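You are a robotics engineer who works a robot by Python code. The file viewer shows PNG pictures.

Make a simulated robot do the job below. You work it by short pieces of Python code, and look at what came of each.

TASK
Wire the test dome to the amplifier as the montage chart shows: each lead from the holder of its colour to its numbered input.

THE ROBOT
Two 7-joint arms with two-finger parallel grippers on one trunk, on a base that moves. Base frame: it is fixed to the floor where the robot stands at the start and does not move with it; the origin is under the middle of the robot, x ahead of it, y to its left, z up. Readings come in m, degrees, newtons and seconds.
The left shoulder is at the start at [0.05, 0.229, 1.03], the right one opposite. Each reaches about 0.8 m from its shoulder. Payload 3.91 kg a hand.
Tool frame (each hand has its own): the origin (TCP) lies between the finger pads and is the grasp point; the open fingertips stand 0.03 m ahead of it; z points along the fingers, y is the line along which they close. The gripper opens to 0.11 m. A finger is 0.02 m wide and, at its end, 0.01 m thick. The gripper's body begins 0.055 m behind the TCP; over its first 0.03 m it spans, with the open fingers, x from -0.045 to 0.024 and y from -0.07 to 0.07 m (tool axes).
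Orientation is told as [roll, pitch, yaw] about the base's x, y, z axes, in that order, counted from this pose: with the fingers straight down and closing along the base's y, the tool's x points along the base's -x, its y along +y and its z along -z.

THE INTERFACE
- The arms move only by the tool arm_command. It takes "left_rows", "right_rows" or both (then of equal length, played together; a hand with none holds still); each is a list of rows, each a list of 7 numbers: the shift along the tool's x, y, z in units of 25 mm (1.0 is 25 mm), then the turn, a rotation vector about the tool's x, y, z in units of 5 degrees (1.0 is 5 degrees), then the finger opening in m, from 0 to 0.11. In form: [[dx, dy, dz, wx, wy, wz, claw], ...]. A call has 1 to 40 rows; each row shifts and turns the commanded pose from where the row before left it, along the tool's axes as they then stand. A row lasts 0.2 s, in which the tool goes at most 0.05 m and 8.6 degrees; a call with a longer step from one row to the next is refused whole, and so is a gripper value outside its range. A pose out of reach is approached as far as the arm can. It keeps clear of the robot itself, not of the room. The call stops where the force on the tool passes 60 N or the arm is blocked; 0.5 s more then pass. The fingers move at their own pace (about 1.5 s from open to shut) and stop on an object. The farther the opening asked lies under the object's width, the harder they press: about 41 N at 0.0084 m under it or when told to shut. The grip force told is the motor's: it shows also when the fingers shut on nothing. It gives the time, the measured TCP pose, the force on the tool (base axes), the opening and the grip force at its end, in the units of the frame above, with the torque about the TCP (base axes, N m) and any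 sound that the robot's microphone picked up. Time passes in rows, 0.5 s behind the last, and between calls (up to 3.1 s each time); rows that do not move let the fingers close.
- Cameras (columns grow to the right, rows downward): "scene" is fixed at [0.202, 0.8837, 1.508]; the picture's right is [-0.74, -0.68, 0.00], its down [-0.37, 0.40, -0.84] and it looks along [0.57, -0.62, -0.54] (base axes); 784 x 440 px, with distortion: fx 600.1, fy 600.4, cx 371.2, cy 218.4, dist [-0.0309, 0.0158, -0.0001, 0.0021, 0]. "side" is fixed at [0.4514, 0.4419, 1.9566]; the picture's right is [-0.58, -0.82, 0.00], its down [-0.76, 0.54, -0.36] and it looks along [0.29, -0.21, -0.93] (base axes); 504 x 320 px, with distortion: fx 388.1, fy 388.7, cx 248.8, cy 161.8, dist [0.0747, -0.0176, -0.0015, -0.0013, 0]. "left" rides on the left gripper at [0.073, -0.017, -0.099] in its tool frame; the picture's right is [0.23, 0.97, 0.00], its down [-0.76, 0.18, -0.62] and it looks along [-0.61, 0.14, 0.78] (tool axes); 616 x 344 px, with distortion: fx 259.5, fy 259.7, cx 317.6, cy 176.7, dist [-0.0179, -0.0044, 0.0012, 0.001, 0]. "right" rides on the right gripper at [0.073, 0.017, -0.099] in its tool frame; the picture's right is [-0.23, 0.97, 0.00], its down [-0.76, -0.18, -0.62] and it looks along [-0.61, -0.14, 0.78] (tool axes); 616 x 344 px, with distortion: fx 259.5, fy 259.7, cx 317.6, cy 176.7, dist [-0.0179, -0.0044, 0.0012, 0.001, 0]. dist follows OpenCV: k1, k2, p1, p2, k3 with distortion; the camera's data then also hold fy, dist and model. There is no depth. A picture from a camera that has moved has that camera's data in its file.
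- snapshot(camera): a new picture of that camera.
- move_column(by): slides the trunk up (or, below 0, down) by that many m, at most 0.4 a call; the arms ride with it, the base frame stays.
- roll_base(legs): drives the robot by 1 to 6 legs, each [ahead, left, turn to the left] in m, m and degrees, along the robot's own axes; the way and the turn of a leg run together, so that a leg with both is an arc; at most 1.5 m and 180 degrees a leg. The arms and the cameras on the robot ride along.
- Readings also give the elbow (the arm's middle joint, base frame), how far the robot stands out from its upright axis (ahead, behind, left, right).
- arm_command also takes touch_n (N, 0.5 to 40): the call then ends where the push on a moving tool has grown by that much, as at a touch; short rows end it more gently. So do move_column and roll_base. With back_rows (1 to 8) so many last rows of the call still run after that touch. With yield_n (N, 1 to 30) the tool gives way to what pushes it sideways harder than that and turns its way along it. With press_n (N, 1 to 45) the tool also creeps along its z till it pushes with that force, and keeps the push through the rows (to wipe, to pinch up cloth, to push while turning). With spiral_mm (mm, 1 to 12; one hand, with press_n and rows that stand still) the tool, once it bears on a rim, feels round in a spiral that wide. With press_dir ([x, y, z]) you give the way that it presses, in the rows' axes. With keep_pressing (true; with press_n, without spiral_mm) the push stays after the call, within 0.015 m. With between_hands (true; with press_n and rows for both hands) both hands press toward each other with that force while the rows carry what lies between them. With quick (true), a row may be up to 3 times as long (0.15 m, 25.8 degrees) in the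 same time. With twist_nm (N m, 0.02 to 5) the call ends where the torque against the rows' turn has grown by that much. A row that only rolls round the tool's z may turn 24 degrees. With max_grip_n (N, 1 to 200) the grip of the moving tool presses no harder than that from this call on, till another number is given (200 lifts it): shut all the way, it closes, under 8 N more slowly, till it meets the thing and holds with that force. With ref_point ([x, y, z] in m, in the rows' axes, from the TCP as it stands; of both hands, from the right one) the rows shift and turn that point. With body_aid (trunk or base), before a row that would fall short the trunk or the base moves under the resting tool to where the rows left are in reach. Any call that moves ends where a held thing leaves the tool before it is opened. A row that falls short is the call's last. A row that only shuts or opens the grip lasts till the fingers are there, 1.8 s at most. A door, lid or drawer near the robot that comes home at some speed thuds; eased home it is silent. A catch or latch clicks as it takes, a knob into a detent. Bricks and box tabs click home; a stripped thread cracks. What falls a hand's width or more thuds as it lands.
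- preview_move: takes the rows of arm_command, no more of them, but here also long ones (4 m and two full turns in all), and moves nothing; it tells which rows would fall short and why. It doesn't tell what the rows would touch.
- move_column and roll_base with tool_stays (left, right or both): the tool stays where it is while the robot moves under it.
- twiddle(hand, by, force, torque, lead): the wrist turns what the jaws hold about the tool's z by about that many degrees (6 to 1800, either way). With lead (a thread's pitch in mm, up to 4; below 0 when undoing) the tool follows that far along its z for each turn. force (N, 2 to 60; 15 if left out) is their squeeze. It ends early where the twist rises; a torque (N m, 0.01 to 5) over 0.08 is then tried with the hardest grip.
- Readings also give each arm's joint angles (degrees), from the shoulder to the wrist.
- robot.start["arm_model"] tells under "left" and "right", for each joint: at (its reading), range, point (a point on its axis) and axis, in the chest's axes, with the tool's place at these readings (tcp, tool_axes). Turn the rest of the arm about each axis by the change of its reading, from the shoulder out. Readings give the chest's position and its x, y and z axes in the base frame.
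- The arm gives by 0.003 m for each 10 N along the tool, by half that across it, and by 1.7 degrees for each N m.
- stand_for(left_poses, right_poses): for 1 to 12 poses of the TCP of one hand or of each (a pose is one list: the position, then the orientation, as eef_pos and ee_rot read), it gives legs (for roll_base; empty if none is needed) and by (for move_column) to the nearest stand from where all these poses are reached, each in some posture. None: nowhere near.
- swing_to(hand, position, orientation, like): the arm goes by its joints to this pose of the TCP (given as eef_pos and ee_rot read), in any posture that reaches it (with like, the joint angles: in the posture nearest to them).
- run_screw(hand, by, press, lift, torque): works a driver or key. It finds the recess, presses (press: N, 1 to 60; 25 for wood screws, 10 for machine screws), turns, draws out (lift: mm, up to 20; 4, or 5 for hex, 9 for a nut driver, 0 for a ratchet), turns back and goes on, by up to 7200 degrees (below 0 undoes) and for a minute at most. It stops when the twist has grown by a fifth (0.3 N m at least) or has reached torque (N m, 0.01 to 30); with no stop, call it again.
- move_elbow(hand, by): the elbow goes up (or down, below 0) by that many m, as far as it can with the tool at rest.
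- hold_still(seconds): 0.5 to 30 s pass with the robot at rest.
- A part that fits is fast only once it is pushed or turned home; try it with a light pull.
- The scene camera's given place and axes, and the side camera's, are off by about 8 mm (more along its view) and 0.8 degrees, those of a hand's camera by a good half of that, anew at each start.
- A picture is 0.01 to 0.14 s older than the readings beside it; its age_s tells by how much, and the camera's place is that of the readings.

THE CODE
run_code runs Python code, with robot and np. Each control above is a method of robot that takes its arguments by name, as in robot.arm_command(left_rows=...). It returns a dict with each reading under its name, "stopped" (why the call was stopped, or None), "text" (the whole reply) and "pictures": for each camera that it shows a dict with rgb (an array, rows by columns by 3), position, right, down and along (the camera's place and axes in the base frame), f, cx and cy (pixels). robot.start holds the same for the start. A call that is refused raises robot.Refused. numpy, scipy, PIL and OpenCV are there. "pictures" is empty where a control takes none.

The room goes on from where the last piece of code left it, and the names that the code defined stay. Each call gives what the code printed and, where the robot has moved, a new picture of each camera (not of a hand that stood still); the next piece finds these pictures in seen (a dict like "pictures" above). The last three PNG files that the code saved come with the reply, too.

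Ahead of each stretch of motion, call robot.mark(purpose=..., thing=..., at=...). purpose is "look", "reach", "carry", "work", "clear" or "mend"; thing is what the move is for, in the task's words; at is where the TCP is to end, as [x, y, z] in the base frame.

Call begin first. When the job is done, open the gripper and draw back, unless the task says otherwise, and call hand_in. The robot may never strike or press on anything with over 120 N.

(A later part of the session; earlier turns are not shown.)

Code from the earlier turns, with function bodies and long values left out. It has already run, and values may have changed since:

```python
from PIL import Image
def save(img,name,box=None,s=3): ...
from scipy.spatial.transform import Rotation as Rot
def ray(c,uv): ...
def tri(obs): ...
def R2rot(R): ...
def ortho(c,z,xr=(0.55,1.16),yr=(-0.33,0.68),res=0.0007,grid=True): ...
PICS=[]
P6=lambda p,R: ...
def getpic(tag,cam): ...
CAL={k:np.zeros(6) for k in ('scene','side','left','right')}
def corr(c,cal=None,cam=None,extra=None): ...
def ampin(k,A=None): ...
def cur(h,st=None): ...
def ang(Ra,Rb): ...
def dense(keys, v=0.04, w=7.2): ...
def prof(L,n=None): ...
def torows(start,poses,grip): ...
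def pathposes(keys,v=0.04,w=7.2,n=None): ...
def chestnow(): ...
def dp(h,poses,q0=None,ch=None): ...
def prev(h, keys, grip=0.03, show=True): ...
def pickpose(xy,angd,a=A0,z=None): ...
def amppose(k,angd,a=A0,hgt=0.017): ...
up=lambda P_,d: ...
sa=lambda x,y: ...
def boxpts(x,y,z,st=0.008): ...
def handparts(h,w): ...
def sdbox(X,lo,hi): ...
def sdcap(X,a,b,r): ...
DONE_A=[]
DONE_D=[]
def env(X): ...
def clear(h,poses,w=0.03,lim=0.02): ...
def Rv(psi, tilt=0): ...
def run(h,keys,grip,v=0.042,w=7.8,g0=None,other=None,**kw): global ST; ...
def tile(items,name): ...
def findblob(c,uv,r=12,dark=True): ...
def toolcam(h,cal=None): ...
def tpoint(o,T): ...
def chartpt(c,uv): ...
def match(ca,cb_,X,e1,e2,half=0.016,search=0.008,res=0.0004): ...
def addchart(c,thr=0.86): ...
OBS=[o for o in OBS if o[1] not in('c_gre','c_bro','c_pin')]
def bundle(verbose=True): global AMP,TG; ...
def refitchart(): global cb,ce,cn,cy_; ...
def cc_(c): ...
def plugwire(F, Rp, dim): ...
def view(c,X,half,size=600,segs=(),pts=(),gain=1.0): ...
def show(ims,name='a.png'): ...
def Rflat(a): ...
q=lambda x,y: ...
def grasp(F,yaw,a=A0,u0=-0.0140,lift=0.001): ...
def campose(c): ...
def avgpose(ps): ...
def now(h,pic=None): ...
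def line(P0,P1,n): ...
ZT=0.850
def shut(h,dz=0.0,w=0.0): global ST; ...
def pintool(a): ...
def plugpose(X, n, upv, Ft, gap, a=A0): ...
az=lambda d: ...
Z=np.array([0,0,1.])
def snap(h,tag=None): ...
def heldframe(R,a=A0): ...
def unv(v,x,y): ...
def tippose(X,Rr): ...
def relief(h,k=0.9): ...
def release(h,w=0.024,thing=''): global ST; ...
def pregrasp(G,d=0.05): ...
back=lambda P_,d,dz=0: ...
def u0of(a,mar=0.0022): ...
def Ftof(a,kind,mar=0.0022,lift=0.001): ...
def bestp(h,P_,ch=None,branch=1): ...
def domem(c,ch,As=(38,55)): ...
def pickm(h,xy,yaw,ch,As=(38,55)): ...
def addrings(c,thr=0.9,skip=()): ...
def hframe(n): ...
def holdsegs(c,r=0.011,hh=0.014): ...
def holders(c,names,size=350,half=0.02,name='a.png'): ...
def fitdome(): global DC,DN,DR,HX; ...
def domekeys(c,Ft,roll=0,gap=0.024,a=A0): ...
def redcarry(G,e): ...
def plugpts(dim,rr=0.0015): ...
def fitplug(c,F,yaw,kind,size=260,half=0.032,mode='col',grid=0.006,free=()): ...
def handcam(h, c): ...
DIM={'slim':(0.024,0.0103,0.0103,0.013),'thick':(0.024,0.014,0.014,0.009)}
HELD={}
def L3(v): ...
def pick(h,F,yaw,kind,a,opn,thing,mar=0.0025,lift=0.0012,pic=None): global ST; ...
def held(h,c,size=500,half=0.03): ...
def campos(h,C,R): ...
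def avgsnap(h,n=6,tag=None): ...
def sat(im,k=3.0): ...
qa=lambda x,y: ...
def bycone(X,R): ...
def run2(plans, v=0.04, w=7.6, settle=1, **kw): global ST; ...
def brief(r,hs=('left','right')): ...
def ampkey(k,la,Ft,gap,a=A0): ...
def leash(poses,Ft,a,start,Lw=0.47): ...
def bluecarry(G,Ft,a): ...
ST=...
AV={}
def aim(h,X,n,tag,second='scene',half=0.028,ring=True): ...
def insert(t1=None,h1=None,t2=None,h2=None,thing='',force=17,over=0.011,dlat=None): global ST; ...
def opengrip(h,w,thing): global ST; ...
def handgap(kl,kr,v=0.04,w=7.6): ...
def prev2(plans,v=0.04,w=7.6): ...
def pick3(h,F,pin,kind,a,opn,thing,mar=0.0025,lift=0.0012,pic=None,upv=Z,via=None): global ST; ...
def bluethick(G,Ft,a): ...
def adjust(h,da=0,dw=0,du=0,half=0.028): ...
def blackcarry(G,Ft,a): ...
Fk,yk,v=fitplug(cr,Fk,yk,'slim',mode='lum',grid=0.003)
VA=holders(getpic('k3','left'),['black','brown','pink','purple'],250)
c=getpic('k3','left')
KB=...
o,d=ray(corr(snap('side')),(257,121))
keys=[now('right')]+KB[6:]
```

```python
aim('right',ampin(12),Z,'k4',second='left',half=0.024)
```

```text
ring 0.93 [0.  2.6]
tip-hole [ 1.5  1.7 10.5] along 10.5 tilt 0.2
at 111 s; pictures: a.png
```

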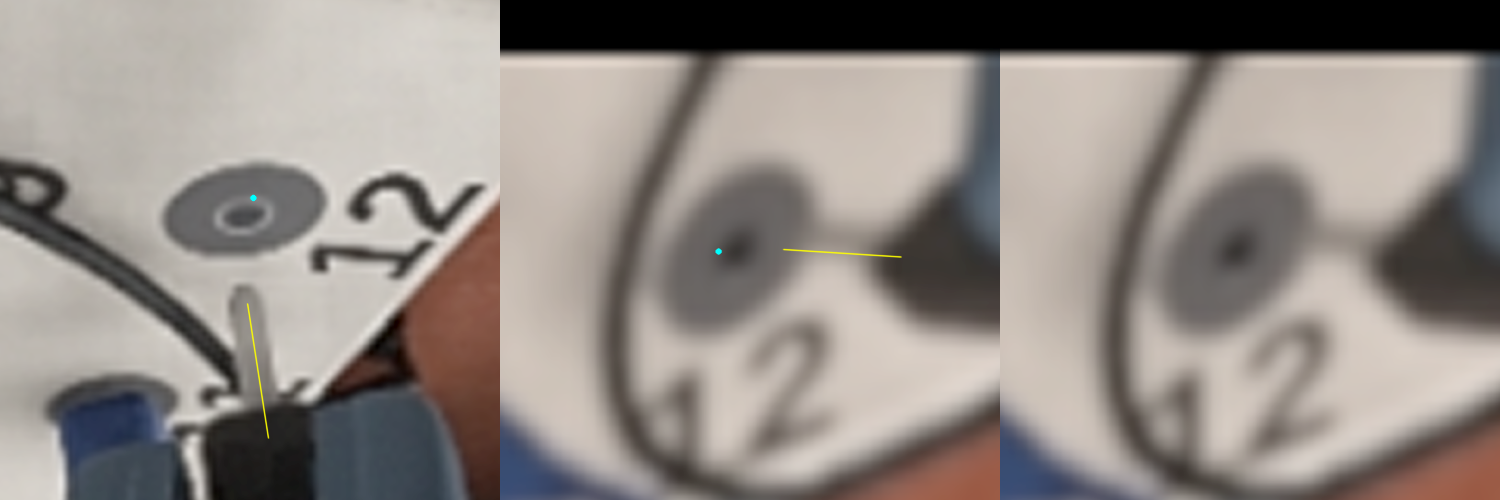

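```python
def tipfrom(t1,h1,l2,h2):
    # both cameras are shifted so that the hole lies on its map place; l2: the tip (x,y) or two points on the pin in view 2
    X=AV['X'];cams=[]
    for c,v,hxy in ((AV['ch'],AV['v1'],h1),(AV['c2'],AV['v2'],h2)):
        o,d=ray(c,unv(v,*hxy));sh=X-(o+d*((X-o)@d));cc=dict(c);cc['position']=c['position']+sh;cams.append((cc,sh))
    o,d=ray(cams[0][0],unv(AV['v1'],*t1))
    if len(l2)==4:
        o2,da_=ray(cams[1][0],unv(AV['v2'],*l2[:2]));_,db_=ray(cams[1][0],unv(AV['v2'],*l2[2:]));nn=np.cross(da_,db_);tp=o+d*((o2-o)@nn)/(d@nn)
    else: tp=tri([(cams[0][0],unv(AV['v1'],*t1)),(cams[1][0],unv(AV['v2'],*l2))])[0];tp=o+d*((tp-o)@d)
    sh=cams[0][1];tp=tp-sh;R=AV['pose'][1];pn,upv=pintool(HELD[AV['h']]['a']);e=R.T@(tp-AV['tip'])
    print('tip vs model u,v,w',np.round([e@pn*1e3,e[1]*1e3,e@upv*1e3],1),'own shift',(sh*1e3).round(1));return tp,X-sh
def insert2(tp,hl,thing,force=16,over=0.011):
    global ST
    h=AV['h'];n=AV['n'];p,R=AV['pose'];H=HELD[h];Lp=DIM[H['kind']][3]
    d=hl-tp;print('shift',((d-(d@n)*n)*1e3).round(1),'gap %.1f'%(-d@n*1e3))
    Tt=R.T@(tp-p);pin=R@pintool(H['a'])[0];Re=Rot.from_rotvec(np.cross(pin,-n)).as_matrix()@R
    tpz=lambda X:(X-Re@Tt,Re)
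    a1=tpz(hl+0.003*n);k=int(round((0.003+Lp+over)/0.002))
    po=line((p,R),a1,max(3,int(ang(R,Re)/2)))+line(a1,tpz(hl-(Lp+over)*n),k)
    robot.mark(purpose='work',thing=thing,at=L3(tpz(hl-Lp*n)[0]))
    r=robot.arm_command(**{h+'_rows':torows((p,R),po,0.0)},touch_n=force);ST=r;brief(r,[h])
    c=snap(h);p2,R2=now(h,c);e=p2+R2@Tt-hl;depth=-e@n;print('depth %.1f'%(depth*1e3),'side',((e+depth*n)*1e3).round(1))
    AV.update(Tt=Tt,hl=hl,depth=depth,heard=r.get('heard'))
    s2=AV['c2']['cam'];c2=snap(s2);c2=corr(c2) if s2 in('scene','side') else handcam(s2,c2)
    show([view(handcam(h,c),hl+0.01*n,.03,400,gain=1.5),view(c2,hl+0.012*n,.035,400,gain=1.4)])
    return r.get('heard')
tp,hl=tipfrom((243,286),(244,213),(375,243,315,233),(235,249))
insert2(tp,hl,"black lead's slim plug into input 12")
```

```text
tip vs model u,v,w [1.  0.1 1.6] own shift [-0.7 -1.1 -1.1]
shift [-1.7  0.7  0. ] gap 8.4
t 114.5 stop: stopped in row 17 (right hand): the force on the tool changed by as much as was asked; the heard: snap
  right [0.6343, 0.2647, 0.9283] F [-1.3, -2.0, 3.9] w 0.0106 q [89, 2, -119, 95, -68, 23, 145]
depth 14.5 side [-1.3 -0.4  0. ]
at 114 s; pictures: scene, right, side, a.png
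```

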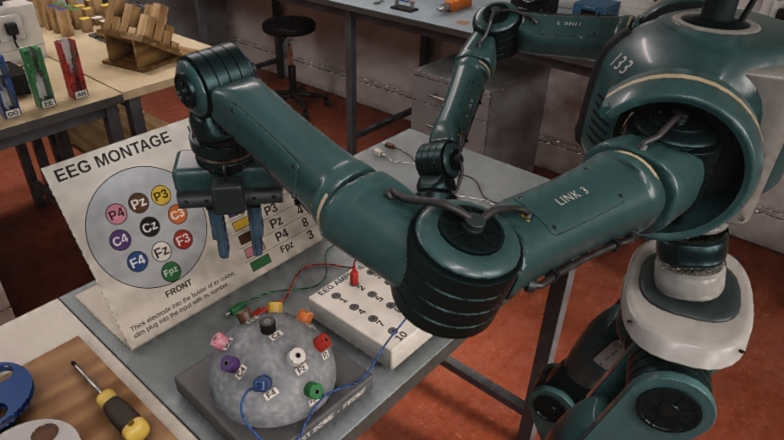

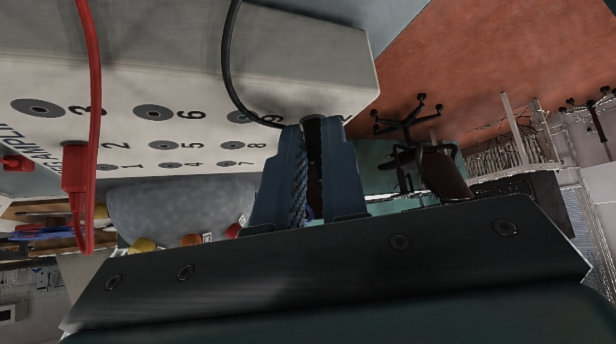

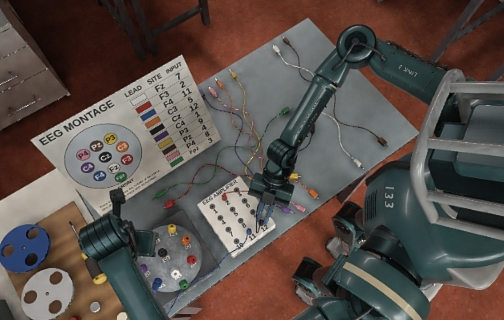

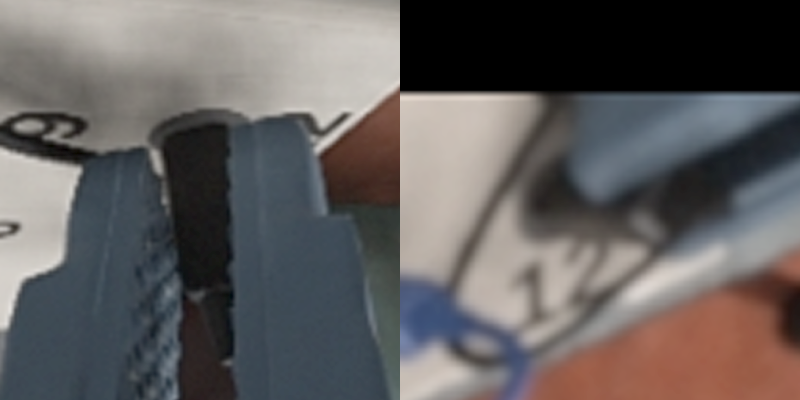

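```python
DONE_A.append(12)
sr=now('right',snap('right'));Gw=grasp([.598,-.073],183,40,u0of(40));prew=pregrasp(Gw);Ft0=Ftof(40,'slim')
def whitecarry(G,Ft,a,la=280):
    e=ampkey(7,la,Ft,0.026,a)
    return [G,(G[0]+[0,0.005,0.07],G[1]),(np.array([.62,.15,1.08]),Rv(215,20)),(np.array([.64,.33,1.14]),Rv(la-15,-20)),up(e,.05),e]
short=[sr,back(sr,0.045,0.02),(np.array([.72,.10,1.08]),Rv(280,-15)),(np.array([.70,-.08,1.08]),Rv(220,15)),prew]
long_=[sr,back(sr,0.045,0.02),(np.array([.74,.10,1.08]),Rv(10,-10)),(np.array([.72,-.08,1.08]),Rv(100,10)),prew]
for nm,k in(('short',short),('long',long_)):
    print(nm);prev('right',k+[Gw]);prev('right',k+whitecarry(Gw,Ft0,40))
for b in(1,-1): print(b,bestp('right',Gw,None,b),[ (la,int(bestp('right',ampkey(7,la,Ft0,0.0,40),None,b)[0])) for la in(250,270,290,310)])
```

```text
short
rows 27 | own: margin 2 step 80 end [  77.   44. -120.  107.  120.  -72.   61.] | right hand would fall short: row 12, 13, 14, 15, 16, 17, 18, 19, 20, 21, 22, 23, 24, 25, 26 (row 12: joint 3, 7 at its end (1 is at the shoulder); short by 0.024 m and 7.0 degrees; another posture of the arm reaches the last pose; with body_aid the robot looks for a place from which the rows are in reach)
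rows 49 | own: margin 2 step 81 end [ 74.  -2. -98.  86.  68. -42.  10.] | right hand would fall short: row 9, 10, 11, 12, 13, 14, 15, 16, 17, 18, 19, 20, 21, 22, 23, 24, 25, 26, 27, 28, 29, 30, 31, 32, 33, 34, 35, 36, 37 (row 9: joint 3, 7 at its end (1 is at the shoulder); short by 0.008 m and 2.0 degrees; another posture of the arm reaches the last pose; with body_aid the robot looks for a place fro
long
rows 41 | own: margin 7 step 8 end [  54.   49.  -90.  107.  -74.   88. -112.] | every row is in reach
rows 63 | own: margin 6 step 11 end [  95.  -10. -120.   86.  -97.   20. -160.] | every row is in reach
1 (np.float64(35.119712242539194), array([  71.0044,   46.3014, -111.8803,  107.1909,  -64.503 ,   76.7665, -116.4066])) [(250, 15), (270, 19), (290, 15), (310, 14)]
-1 (np.float64(35.119712242539194), array([  71.0044,   46.3014, -111.8803,  107.1909,  115.497 ,  -76.7665,   63.5934])) [(250, 16), (270, 20), (290, 20), (310, 14)]
at 114 s; pictures: scene, side
```

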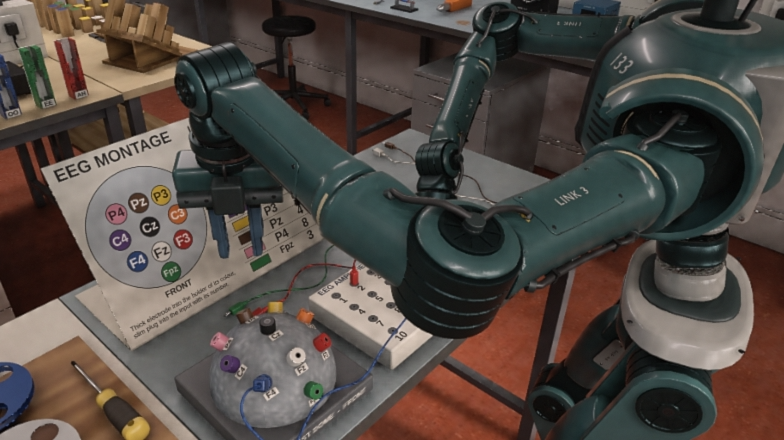

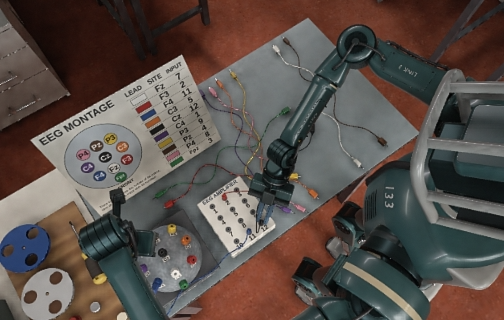

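```python
opengrip('right',0.022,"black lead's slim plug")
sr=now('right',snap('right'))
ok=run2({'right':([sr,back(sr,0.045,0.02),(np.array([.70,.16,1.06]),Rv(305,-25))],0.024)},settle=0)
hov=(np.array([.66,-.16,1.03]),Rv(183,42));m,q=bestp('right',hov,None,-1);print(m,q)
robot.mark(purpose='reach',thing="white lead's slim plug",at=L3(Gw[0]))
ST=robot.swing_to(hand='right',position=L3(hov[0]),orientation=[float(x) for x in R2rot(hov[1])],like=[float(x) for x in q]);brief(ST,['right'])
cd=corr(avgsnap('side',4))
Image.fromarray(ortho(cd,ZT+.005,(0.56,0.96),(-0.2,0.4),0.0006,0.05)).save('a.png')
```

```text
t 115.1 stop:  heard: None
  right [0.6366, 0.264, 0.9287] F [1.5, 0.4, 0.4] w 0.0217 q [89, 3, -118, 95, -68, 24, 144]
t 116.9 stop:  heard: None
  right [0.7003, 0.1607, 1.0605] F [-0.5, 0.2, 0.0] w 0.0238 q [112, 19, -114, 109, -59, 46, 145]
right off [0.3 0.7 0.5] 0.21 rows 7
18.839619860360088 [ 103.6199   70.4618 -118.2465  125.1604  122.9674  -93.132    63.1117]
t 121.6 stop:  heard: None
  right [0.6597, -0.1606, 1.0297] F [-1.3, 0.6, 0.1] w 0.0238 q [97, 71, -112, 124, 121, -94, 63]
at 122 s; pictures: scene, right, side, a.png
```

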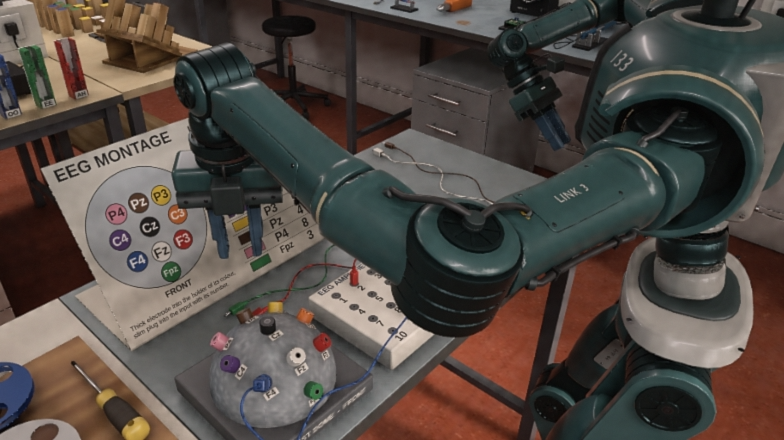

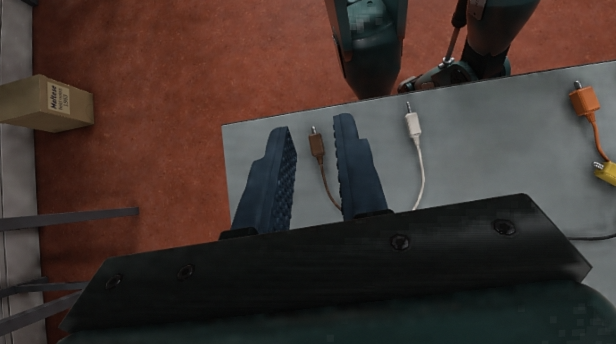

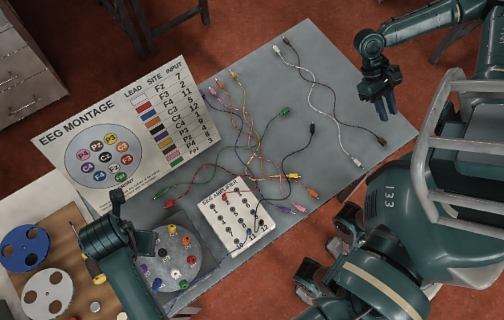

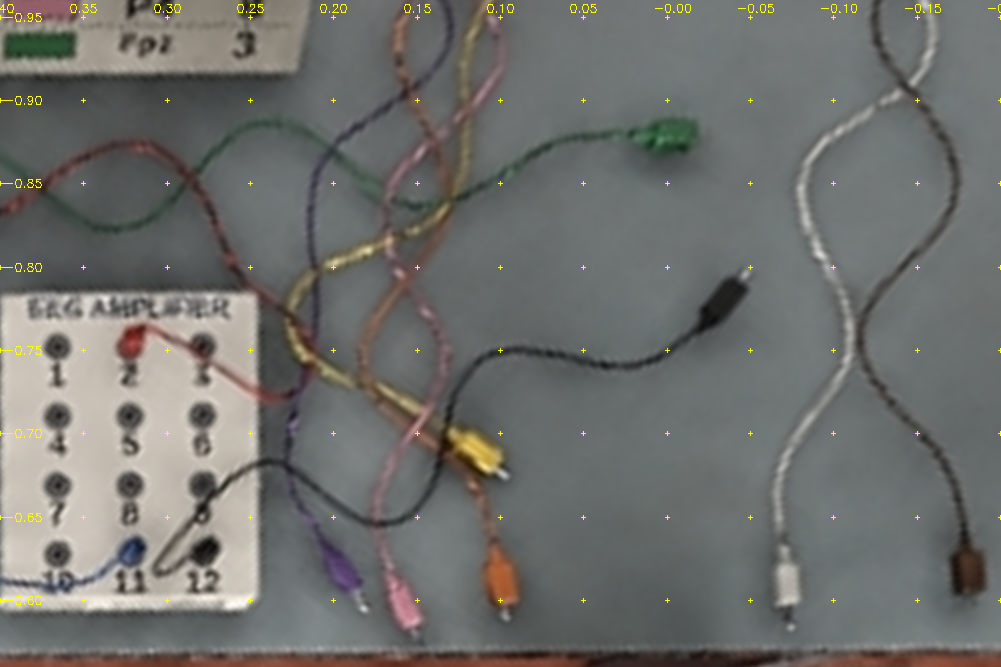

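```python
Fk,yk,v=fitplug(cd,[.79,-.042],-40,'thick',mode='lum')
a=42
def czkey(Ft,la,gap,a): return plugpose(HX['black'],Z,az(la),Ft,gap,a)
print([(la,int(min(bestp('left',czkey(Ftof(a,'thick'),la,g_,a))[0] for g_ in(0,.05)))) for la in(300,330,0,30,60)])
Gl=grasp(Fk,yk,a,u0of(a));prel=pregrasp(Gl)
def blackthick(G,Ft,a,la=10):
    e=czkey(Ft,la,0.022,a)
    return [G,(G[0]+[0,0.01,0.09],G[1]),(np.array([.76,.17,1.22]),Rv(335,20)),(np.array([.66,.38,1.27]),Rv(350,-15)),(np.array([.62,.49,1.15]),Rv(la-5,-35)),(e[0]+[-.015,-.005,.04],e[1]),e]
kl=[now('left',snap('left')),(np.array([.72,.28,1.1]),Rv(320,25)),prel]
k2=kl+blackthick(Gl,Ftof(a,'thick'),a);ok=prev('left',k2);print(clear('left',pathposes(k2),0.028,.03))
if ok:
    robot.mark(purpose='reach',thing="black lead's electrode",at=L3(Gl[0]));run2({'left':(kl,0.028)})
    Fk,yk,v=fitplug(handcam('left',snap('left')),Fk,yk,'thick',mode='lum',grid=0.004);show([v])
```

```text
fit [ 0.7874 -0.0399  0.857 ] yaw -39.7 moved [-2.6  2.1  0. ] 
[(300, 13), (330, 7), (0, 3), (30, -1), (60, 5)]
rows 44 | own: margin 0 step 129 end [ 101.   31. -139.   45.  -53.  111.   -4.] | every row is in reach
tip-table 2@17 fing-table 18@17 tip-hold 27@43
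t 125.5 stop:  heard: None
  left [0.7507, -0.0094, 0.93] F [-0.5, -0.1, -0.6] w 0.0277 q [57, 11, -93, 109, -159, 58, 52]
left off [ 0.5 -0.4  1.8] 0.19 rows 19
fit [ 0.7889 -0.0419  0.857 ] yaw -39.3 moved [ 1.5 -2.   0. ]
at 126 s; pictures: scene, left, side, a.png
```

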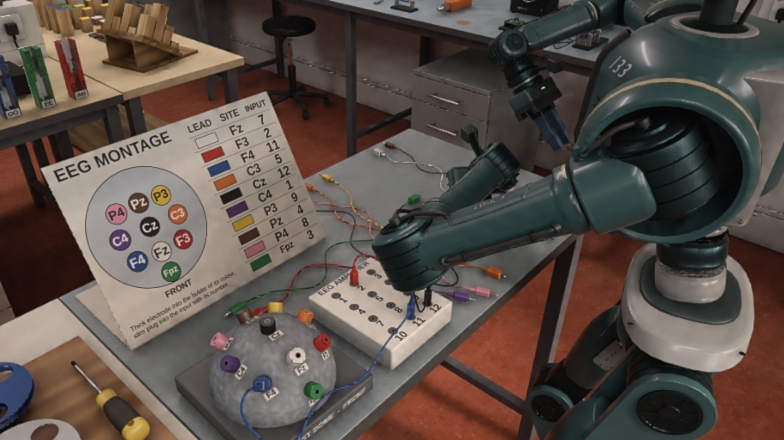

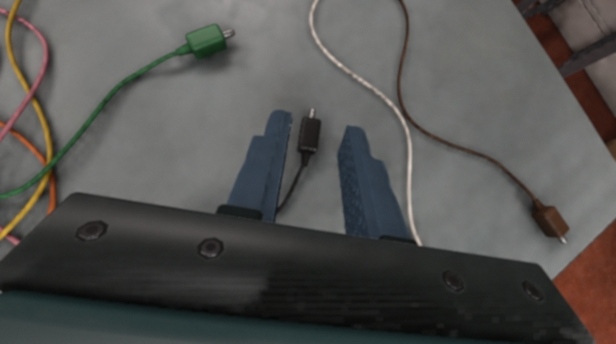

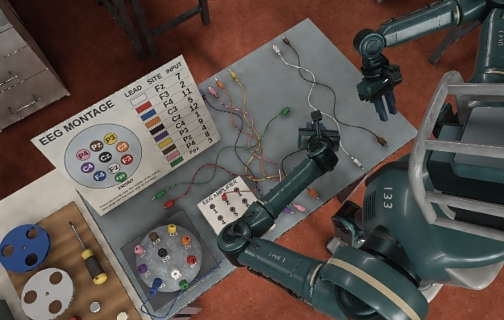

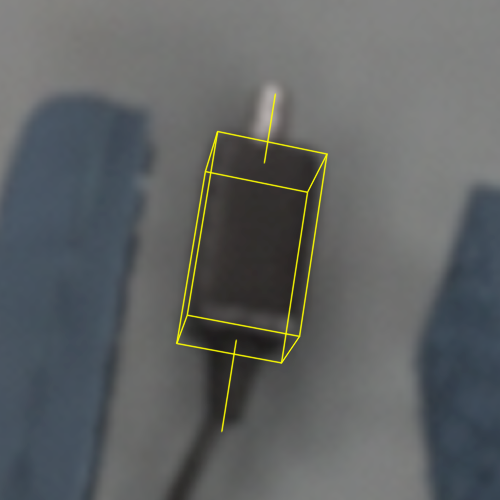

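```python
Fk=Fk+0.001*az(yk)
print([(la,int(min(bestp('left',czkey(Ftof(a,'thick'),la,g_,a))[0] for g_ in(0,.05)))) for la in(90,120,150,180,210,240,255,270,285)])
Gl=grasp(Fk,yk,a,u0of(a))
def blackthick(G,Ft,a,la=275):
    e=czkey(Ft,la,0.022,a)
    return [G,(G[0]+[0.01,0.01,0.09],G[1]),(np.array([.79,.17,1.2]),Rv(315,30)),(np.array([.70,.39,1.24]),Rv(300,10)),(np.array([.63,.53,1.14]),Rv(la+5,-10)),(e[0]+[-.015,0,.04],e[1]),e]
k2=[now('left')]+blackthick(Gl,Ftof(a,'thick'),a);ok=prev('left',k2);print(clear('left',pathposes(k2),0.014,.04))
```

```text
[(90, 20), (120, 39), (150, 33), (180, -1), (210, 14), (240, 16), (255, 19), (270, 15), (285, 13)]
rows 30 | own: margin 6 step 76 end [ 112.   52. -127.  110. -114.   97.  -44.] | left hand would fall short: row 2 (row 2: joint 5 at its end (1 is at the shoulder); short by 0.007 m and 0.0 degrees; another posture of the arm reaches the last pose; with body_aid the robot looks for a place from which the rows are in reach)
tip-table 3@1 fing-table 19@1 tip-hold 25@29 body-table 33@1 tip-dome 37@29
at 126 s; pictures: scene, side
```

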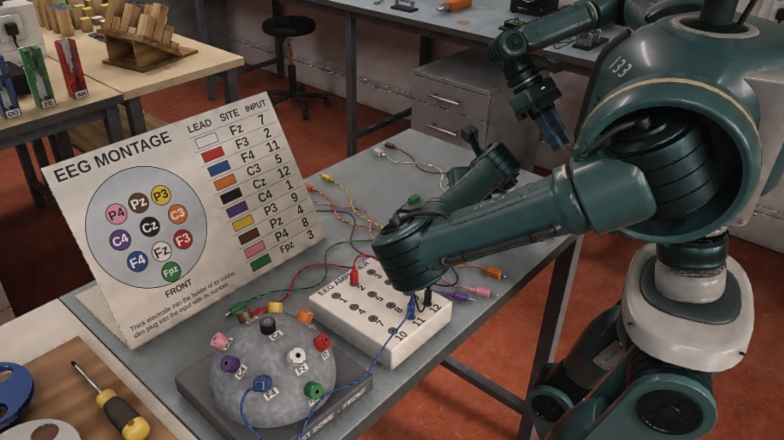

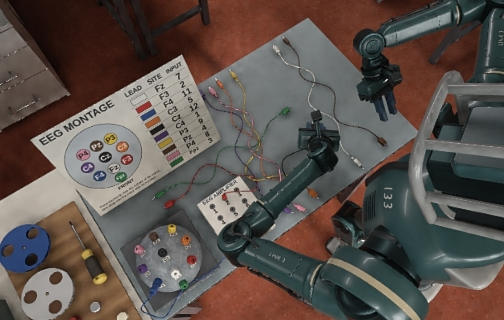

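```python
def blackthick(G,Ft,a,la=105):
    e=czkey(Ft,la,0.022,a)
    return [G,(G[0]+[0.0,0.02,0.09],G[1]),(np.array([.78,.19,1.2]),Rv(345,28)),(np.array([.68,.40,1.22]),Rv(40,10)),(np.array([.635,.52,1.13]),Rv(la-15,-25)),(e[0]+[-.015,0,.035],e[1]),e]
for a in (46,50,54):
    Gl=grasp(Fk,yk,a,u0of(a));k2=[now('left'),up(Gl,.016)]+blackthick(Gl,Ftof(a,'thick'),a)
    s0=now('left');t=robot.preview_move(left_rows=torows(s0,pathposes([s0,up(Gl,.016),Gl],v=.012,w=4),0.028))['text'];print(a,t[:100])
    ok=prev('left',k2) and t.startswith('every');print(clear('left',pathposes(k2)[4:]+[czkey(Ftof(a,'thick'),105,0,a)],0.014,.03))
    if ok: break
if ok and pick('left',Fk,yk,'thick',a,0.028,"black lead's electrode"):
    H=HELD['left'];keys=blackthick(H['G'],H['Ft'],H['a'])
    robot.mark(purpose='carry',thing="black lead's electrode to holder Cz",at=L3(keys[-1][0]-[0,0,.022]))
    run2({'left':(keys,0.0)},v=0.035)
```

```text
46 every row is in reach
rows 35 | own: margin 10 step 8 end [ 101.   70. -119.   68.  -33.   84.   75.] | every row is in reach
tip-hold 4@31 tip-dome 15@31
clear: tip-table 1@6
t 128.0 stop:  heard: None
  left [0.7662, -0.0224, 0.8784] F [-0.5, 0.8, 1.1] w 0.0138 q [55, 6, -96, 98, -158, 53, 51]
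Ft [ 7.7  0.5 37. ] planned [ 6.2  0.  37.2] a 46.0
t 135.2 stop:  heard: None
  left [0.6869, 0.5605, 1.0355] F [-0.6, 0.4, 1.2] w 0.0136 q [82, 71, -92, 67, -42, 87, 79]
left off [-0.3 -0.7 -2.2] 0.32 rows 35
at 135 s; pictures: scene, left, side
```

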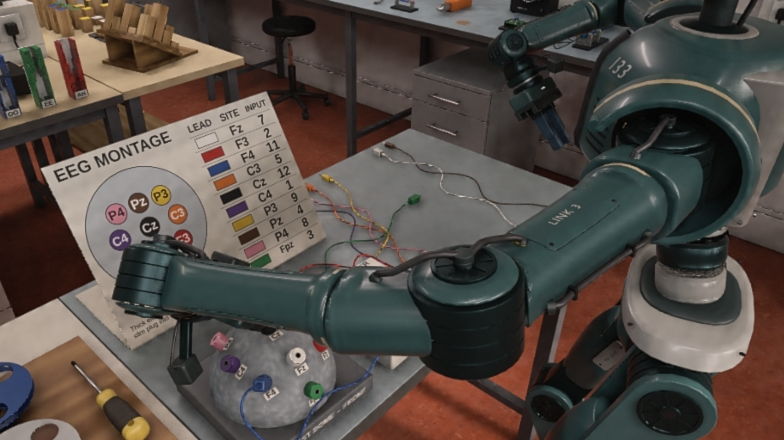

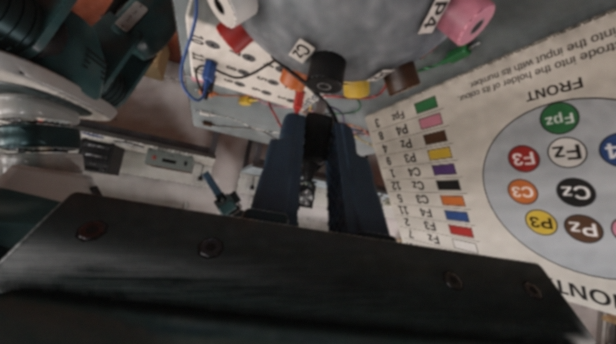

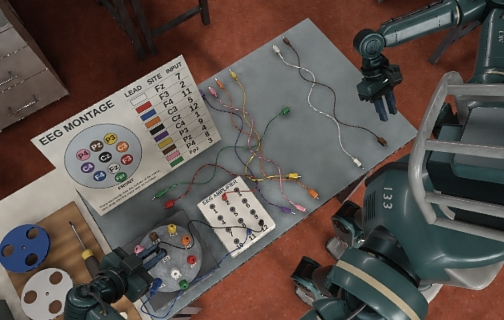

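```python
aim('left',HX['black'],Z,'k5',second='side',half=0.026,ring=False)
ch=handcam('left',avgsnap('left',6));AV['ch']=ch
m=(AV['tip']+AV['X'])/2;AV['v1']=view(ch,m,.026,500,gain=2.0)
v=view(ch,m,.026,500,holdsegs('black')+[(AV['tip'],AV['tip']+0.0097*Z)],[HX['black']],gain=2.0)
show([AV['v1'],v,view(AV['c2'],m,.05,500,gain=1.5)])
```

```text
tip-hole [-0.5 -0.1  9.6] along 9.6 tilt 0.2
at 135 s; pictures: a.png
```

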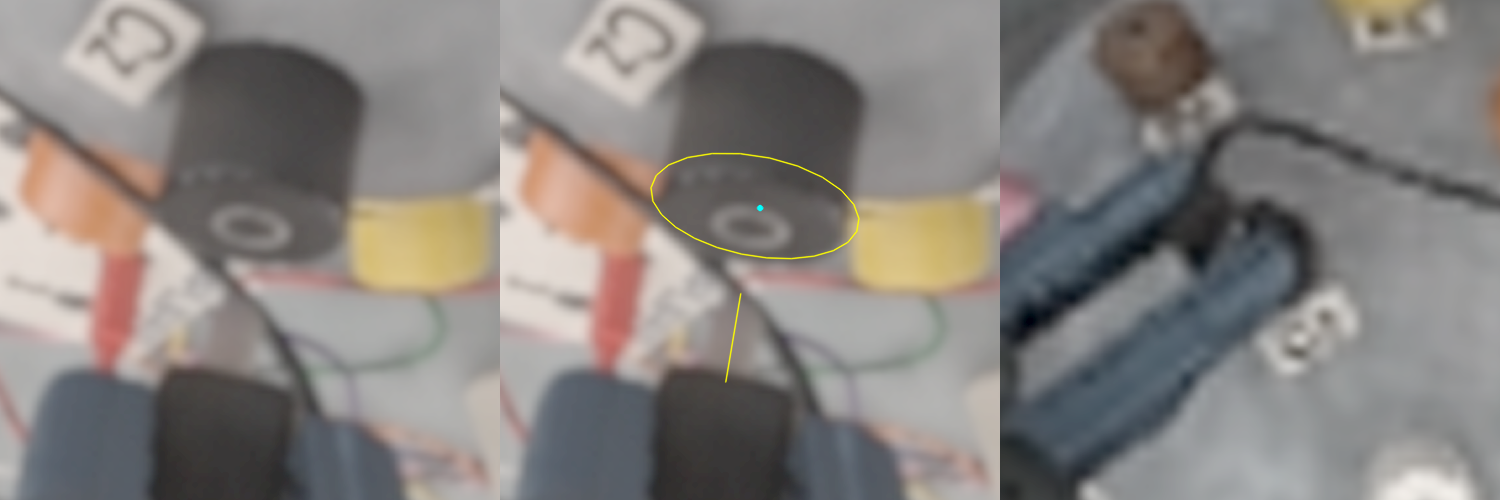

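```python
c=[d for d in PICS if d['tag']=='k5' and d['cam']=='left'][-1]
OBS.append((c,'h_black',unv(AV['v1'],250,226),0.5));addchart(c)
VA=holders(c,['pink','white'],300);VB=holders(getpic('b3','left'),['blue','white'],300)+holders(getpic('d1','left'),['red'],300);show(VA+VB)
addrings(getpic('d1','left'));addrings(getpic('k2','right'));addrings([d for d in PICS if d['tag']=='k4'][-1],0.88,skip=(9,))
bundle(1);fitdome();print(HX['black'],c['ex']*1e3)
```

```text
k5 left [('fpz', 0.99, [1.1, 1.6]), ('fz', 0.96, [1.0, 1.8]), ('f3', 0.98, [1.5, 1.9]), ('cz', 0.99, [0.9, 2.0]), ('c3', 0.95, [1.4, 2.0]), ('p3', 0.95, [1.1, 2.2]), ('front', 0.98, [1.2, 1.4]), ('n8', 0.86, [4.8, 0.9]), ('n4', 0.88, [4.2, 1.6]), ('tfpz', 0.88, [4.5, 0.8]), ('tp4', 0.9, [4.2, 1.3]), ('tx1', 0.94, [1.8, 1.1]), ('tx3', 0.92, [2.1, 1.3])]
d1 left [(1, [-0.2, -1.8]), (3, [-0.4, -2.0]), (4, [-0.4, -1.6]), (5, [-0.4, -1.6]), (6, [-0.4, -1.4]), (7, [-0.4, -1.4]), (8, [-0.4, -1.4]), (9, [-0.6, -1.2])]
k2 right [(3, [-0.8, 1.6]), (9, [-1.0, 1.6])]
k4 right []
scene [  2.4 -12.5  -8.4] [-0.12  0.3  -0.27] sd [1.2 1.7 1.1]
side [ -3.5  -5.4 -12.6] [0.11 0.05 0.17] sd [2.7 3.1 1.4]
left [0.7 2.5 8.2] [0.38 0.29 0.03] sd [0.2 0.4 0.5]
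right [2.  1.3 1.9] [-0.19 -0.04  0.07] sd [0.1 0.4 0.5]
amp [0.6816 0.3263 0.8947 0.0044 0.0399 0.0421] [0.0002 0.0002 0.0004] TG [ 0.0096  0.0287  0.0006  0.0222 -0.064   0.0255  0.0465] cost 70/937
start scene 56 rms 0.23 h_brown [ 1.  -1.6] 
tool left 11 rms 0.56 tip [-0.8 -1.7] 
[ 0.6928  0.5404  0.884   0.1015 -1.2548 36.2544 48.361  66.4439 42.3511 45.5666 34.4619] {'white': [0.0, 0.1, -0.1], 'red': [0.0, 0.0, -0.0], 'blue': [-0.1, 0.1, 0.1], 'green': [-0.2, -0.0, 0.1], 'purple': [0.1, -0.1, -0.1], 'pink': [0.1, -0.1, 0.2], 'black': [0.0, -0.2, 0.4], 'orange': [0.0, 0.2, -0.3], 'yellow': [0.2, 0.1, -0.3], 'brown': [-0.1, -0.0, -0.1]}
[0.6928 0.5404 0.9855] [ 0.4322  0.2152  0.2969 -0.4699  0.1882  1.1991]
at 135 s; pictures: a.png
```

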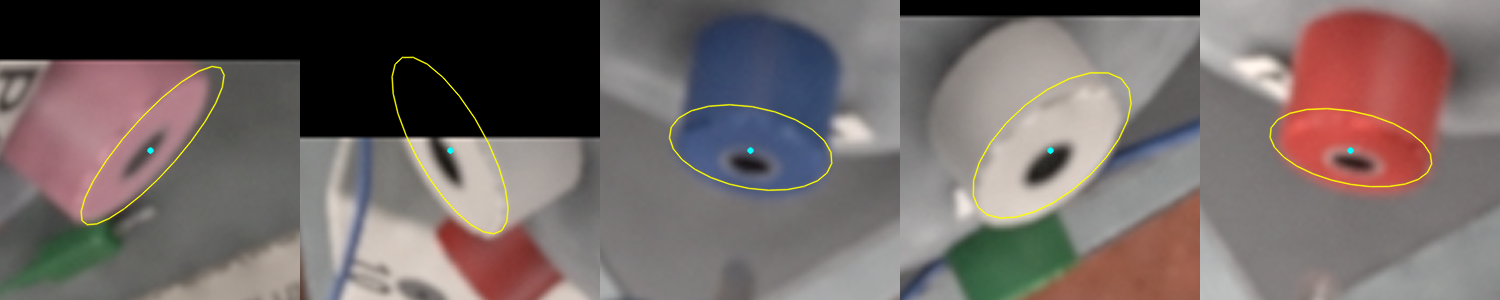

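```python
OBS.append((c,'h_pink',unv(VA[0],146,154),0.5))
OBS.append((getpic('b3','left'),'h_blue',unv(VB[0],149,163),0.4));OBS.append((getpic('b3','left'),'h_white',unv(VB[1],149,164),0.4));OBS.append((getpic('d1','left'),'h_red',unv(VB[2],153,161),0.4))
OBS=[o for o in OBS if not(o[0]['cam']=='scene' and o[1]=='h_brown')]
OLD={k:v.copy() for k,v in CAL.items()}
bundle(1);fitdome()
hxy=unv(AV['v1'],250,226);txy=unv(AV['v1'],236,300)
ch=handcam('left',c);AV['ch']=ch;AV['X']=HX['black']
def snapray(X,uv,c=None):
    o,d=ray(c or AV['ch'],uv);return o+d*((X-o)@d)
hl=snapray(HX['black'],hxy);tp=snapray(AV['tip'],txy);print(((hl-HX['black'])*1e3).round(1),((tp-AV['tip'])*1e3).round(1))
insert2(tp,hl,"black lead's electrode into holder Cz")
```

```text
scene [  2.4 -12.5  -8.9] [-0.12  0.3  -0.28] sd [1.1 1.6 1.1]
side [ -3.5  -5.4 -13.2] [0.11 0.04 0.16] sd [2.7 3.1 1.4]
left [0.6 2.4 8. ] [0.36 0.3  0.02] sd [0.1 0.4 0.5]
right [2.1 1.1 1.7] [-0.21 -0.04  0.07] sd [0.1 0.4 0.5]
amp [0.6816 0.3264 0.8947 0.0045 0.04   0.0421] [0.0002 0.0002 0.0004] TG [ 0.0096  0.0289  0.0007  0.0222 -0.064   0.0256  0.0466] cost 71/949
tool left 11 rms 0.53 tip [-0.7 -1.6] 
[ 0.6927  0.5406  0.884   0.1018 -1.2833 36.3342 48.3049 66.4453 42.3586 45.4944 34.3972] {'white': [-0.3, 0.4, 0.4], 'red': [0.2, -0.1, -0.1], 'blue': [-0.5, 0.2, 0.4], 'green': [0.0, -0.1, -0.0], 'purple': [0.1, -0.3, -0.3], 'pink': [0.2, -0.2, 0.4], 'black': [0.0, -0.2, 0.1], 'orange': [0.1, 0.4, -0.5], 'yellow': [0.2, 0.2, -0.5], 'brown': [-0.0, -0.2, 0.1]}
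[-0.5 -0.6  0.8] [-0.2 -0.4  0.8]
shift [ 0.2 -0.2  0. ] gap 8.4
t 138.8 stop: stopped in row 15 (left hand): the force on the tool changed by as much as was asked; the  heard: snap
  left [0.6875, 0.5614, 1.0158] F [-0.7, 0.3, 2.8] w 0.0137 q [80, 71, -92, 66, -42, 86, 77]
depth 11.0 side [0.7 0.9 0. ]
at 139 s; pictures: scene, left, side, a.png
```

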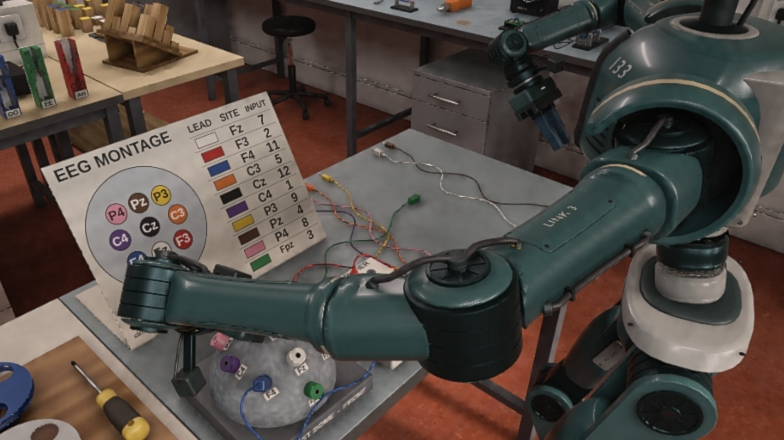

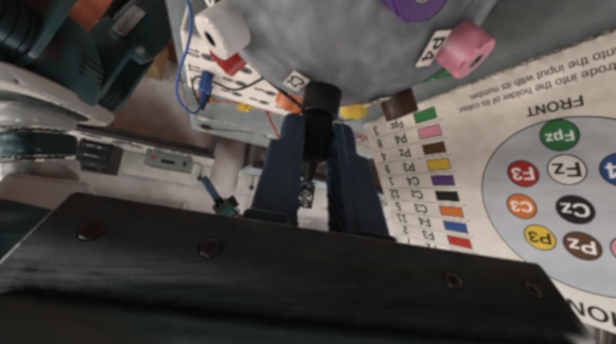

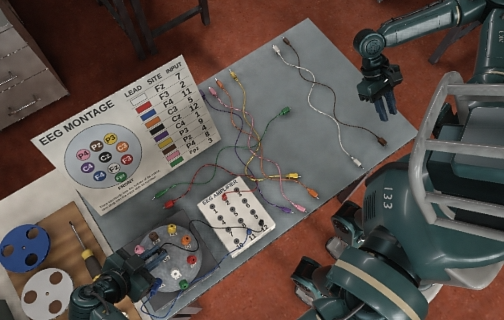

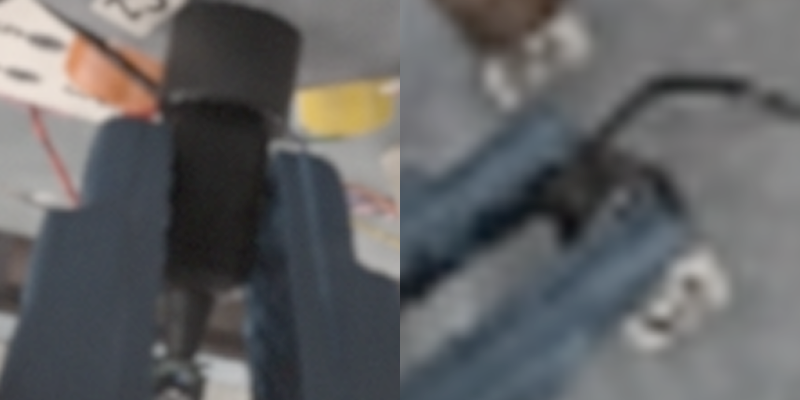

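```python
DONE_D.append('black')
WAITL=(np.array([.81,.45,1.075]),Rv(15,-8))
Gw=grasp([.598,-.073],183,40,u0of(40));prew=pregrasp(Gw)
sl=now('left',snap('left'));sr=now('right',snap('right'))
kl=[sl,back(sl,0.04,0.03),(np.array([.74,.56,1.13]),Rv(70,-20)),WAITL];kr=[sr,prew]
print(clear('left',pathposes(kl),0.026,.03))
if prev2({'left':kl,'right':kr}):
    opengrip('left',0.026,"black lead's electrode");kl[0]=now('left',snap('left'))
    robot.mark(purpose='reach',thing="white lead's slim plug",at=L3(Gw[0]))
    run2({'left':(kl,0.028),'right':(kr,0.024)},v=0.03)
    cr=handcam('right',snap('right'));Fw,yw,v=fitplug(cr,[.598,-.073],183,'slim',mode='lum',grid=0.003);show([v,view(cr,Fw-0.012*az(yw),.032,500)])
```

```text
tip-dplug 3@0 tip-hold 24@0 fing-dplug 27@0
every row is in reach
t 139.4 stop:  heard: None
  left [0.6858, 0.5616, 1.0157] F [-0.2, 0.3, -0.4] w 0.0257 q [80, 71, -92, 66, -42, 86, 77]
t 143.5 stop:  heard: None
  left [0.8104, 0.4509, 1.0754] F [-0.3, 0.9, 0.0] w 0.0278 q [96, 39, -94, 69, -81, 98, 29]
  right [0.6473, -0.0698, 0.9273] F [-0.6, 0.3, -1.2] w 0.0238 q [80, 47, -113, 110, 122, -80, 64]
left off [0.4 0.9 0.4] 0.26 rows 19
right off [ 0.5  0.6 -0.3] 0.22 rows 19
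fit [ 0.5957 -0.0725  0.8551] yaw 184.1 moved [-2.3  0.5  0. ]
at 144 s; pictures: scene, right, left, side, a.png
```

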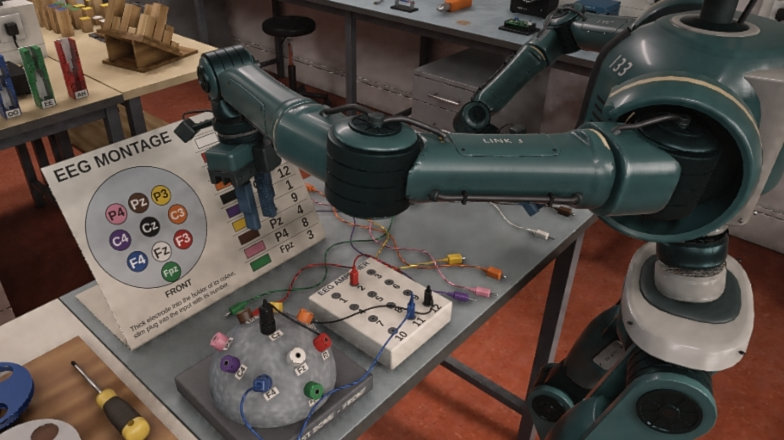

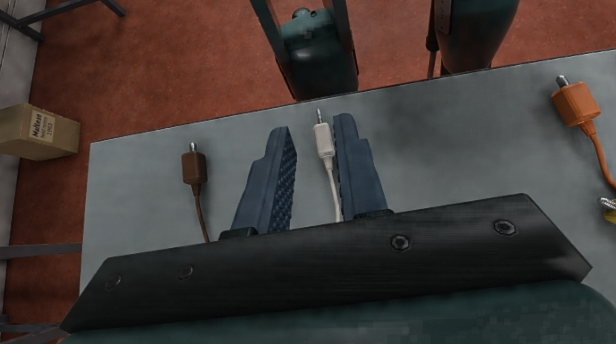

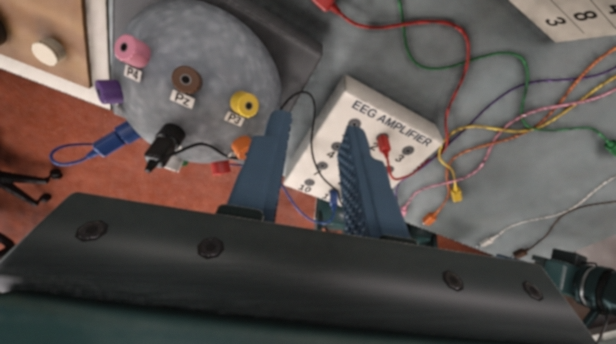

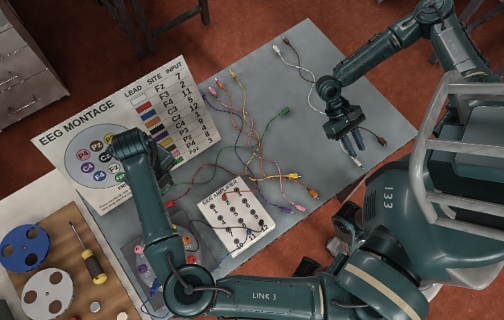

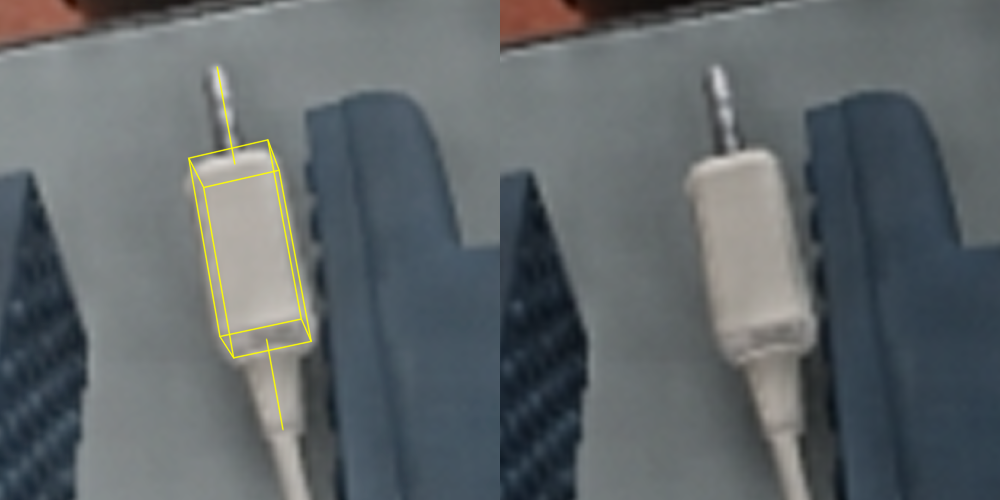

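```python
cs=corr(avgsnap('scene',6));cd=corr(avgsnap('side',6));cl=handcam('left',avgsnap('left',4))
m=np.array([.68,.38,.91]);VV=[view(cs,m,.12,500,gain=1.2),view(cd,m,.12,500,gain=1.2),view(cl,m,.12,500,gain=1.2)];show(VV)
```

```text
at 144 s; pictures: a.png
```

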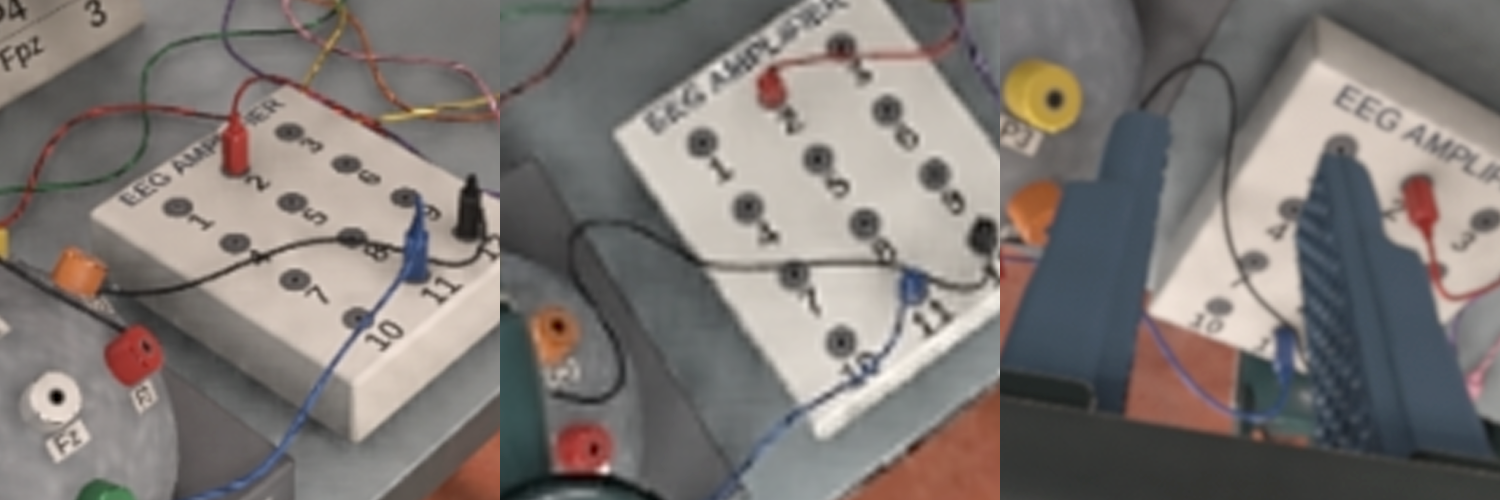

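```python
def whitecarry(G,Ft,a,la=283):
    e=ampkey(7,la,Ft,0.021,a);side=0.026*az(318)
    return [G,(G[0]+[0,0.005,0.06],G[1]),(np.array([.60,.12,1.0]),Rv(205,25)),(np.array([.62,.29,1.06]),Rv(245,-10)),(np.array([.665,.345,1.07]),Rv(la-5,-33)),(e[0]+side+[0,0,.05],e[1]),(e[0]+side+[0,0,.003],e[1]),e]
Gw=grasp(Fw,yw,40,u0of(40));k2=[now('right',snap('right'))]+whitecarry(Gw,Ft0,40);ok=prev('right',k2);print(clear('right',pathposes(k2,v=.015)[6:],0.011,.03),leash(pathposes(k2),Ft0,40,(1.065,-.12),0.46)[-1])
if ok and pick('right',Fw,yw,'slim',40,0.024,"white lead's slim plug",pic=snap('right')):
    H=HELD['right'];keys=whitecarry(H['G'],H['Ft'],H['a'])
    robot.mark(purpose='carry',thing="white lead's slim plug to input 7",at=L3(keys[-1][0]-[0,0,.021]))
    po=pathposes(keys[:6],v=0.028)+pathposes(keys[5:],v=0.012)+[keys[-1]]
    ST=robot.arm_command(right_rows=torows(keys[0],po,0.0)) if len(po)<=40 else None
    if ST is None:
        rows=torows(keys[0],po,0.0);n=len(pathposes(keys[:6],v=0.028));robot.arm_command(right_rows=rows[:n]);ST=robot.arm_command(right_rows=rows[n:])
    brief(ST,['right'])
```

```text
rows 27 | own: margin 10 step 8 end [ 70.  -2. -93.  84.  70. -45.   1.] | every row is in reach
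fing-aplug 22@45 tip-amp 23@45 tip-aplug 26@45 [0.876, 0.027]
clear: tip-table 1@6
t 145.7 stop:  heard: None
  right [0.6276, -0.0723, 0.8771] F [0.6, -0.9, -0.1] w 0.011 q [74, 45, -115, 107, 116, -75, 62]
Ft [ 3.2  1.2 39.2] planned [ 3.   0.  38.8] a 40.2
t 153.4 stop:  heard: None
  right [0.6674, 0.3472, 0.9452] F [0.0, -1.3, -0.2] w 0.0108 q [78, -3, -101, 84, 75, -38, 5]
at 153 s; pictures: scene, right, side
```

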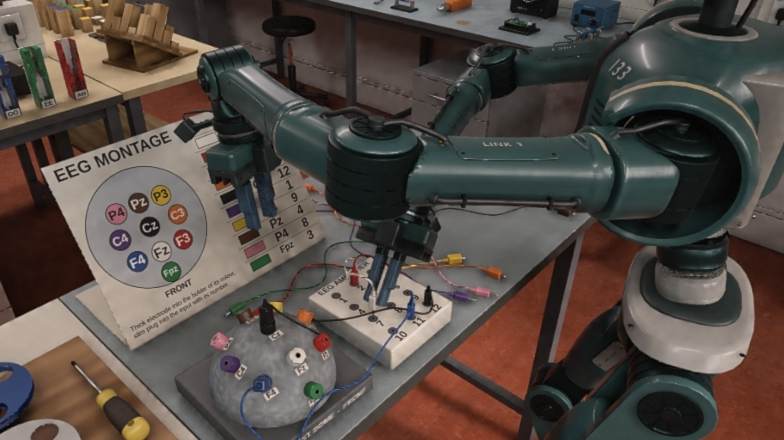

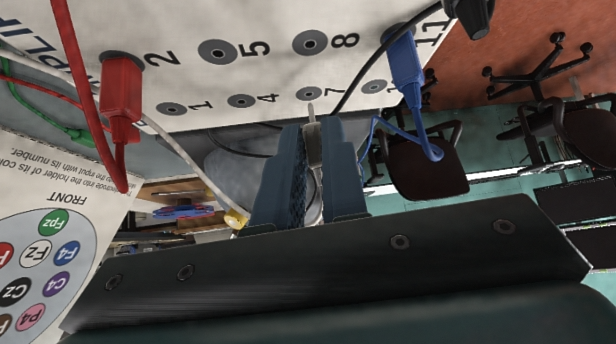

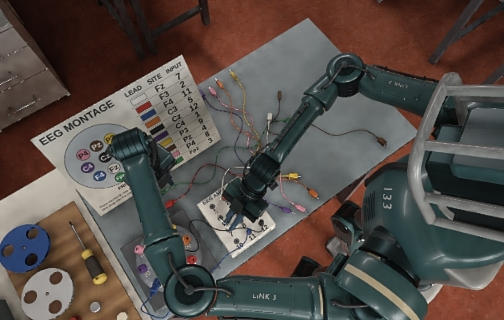

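```python
aim('right',ampin(7),Z,'w1',second='scene',half=0.026)
```

```text
ring 0.95 [1.2 1.2]
tip-hole [1.1 1.2 4.8] along 4.8 tilt 0.4
at 153 s; pictures: a.png
```

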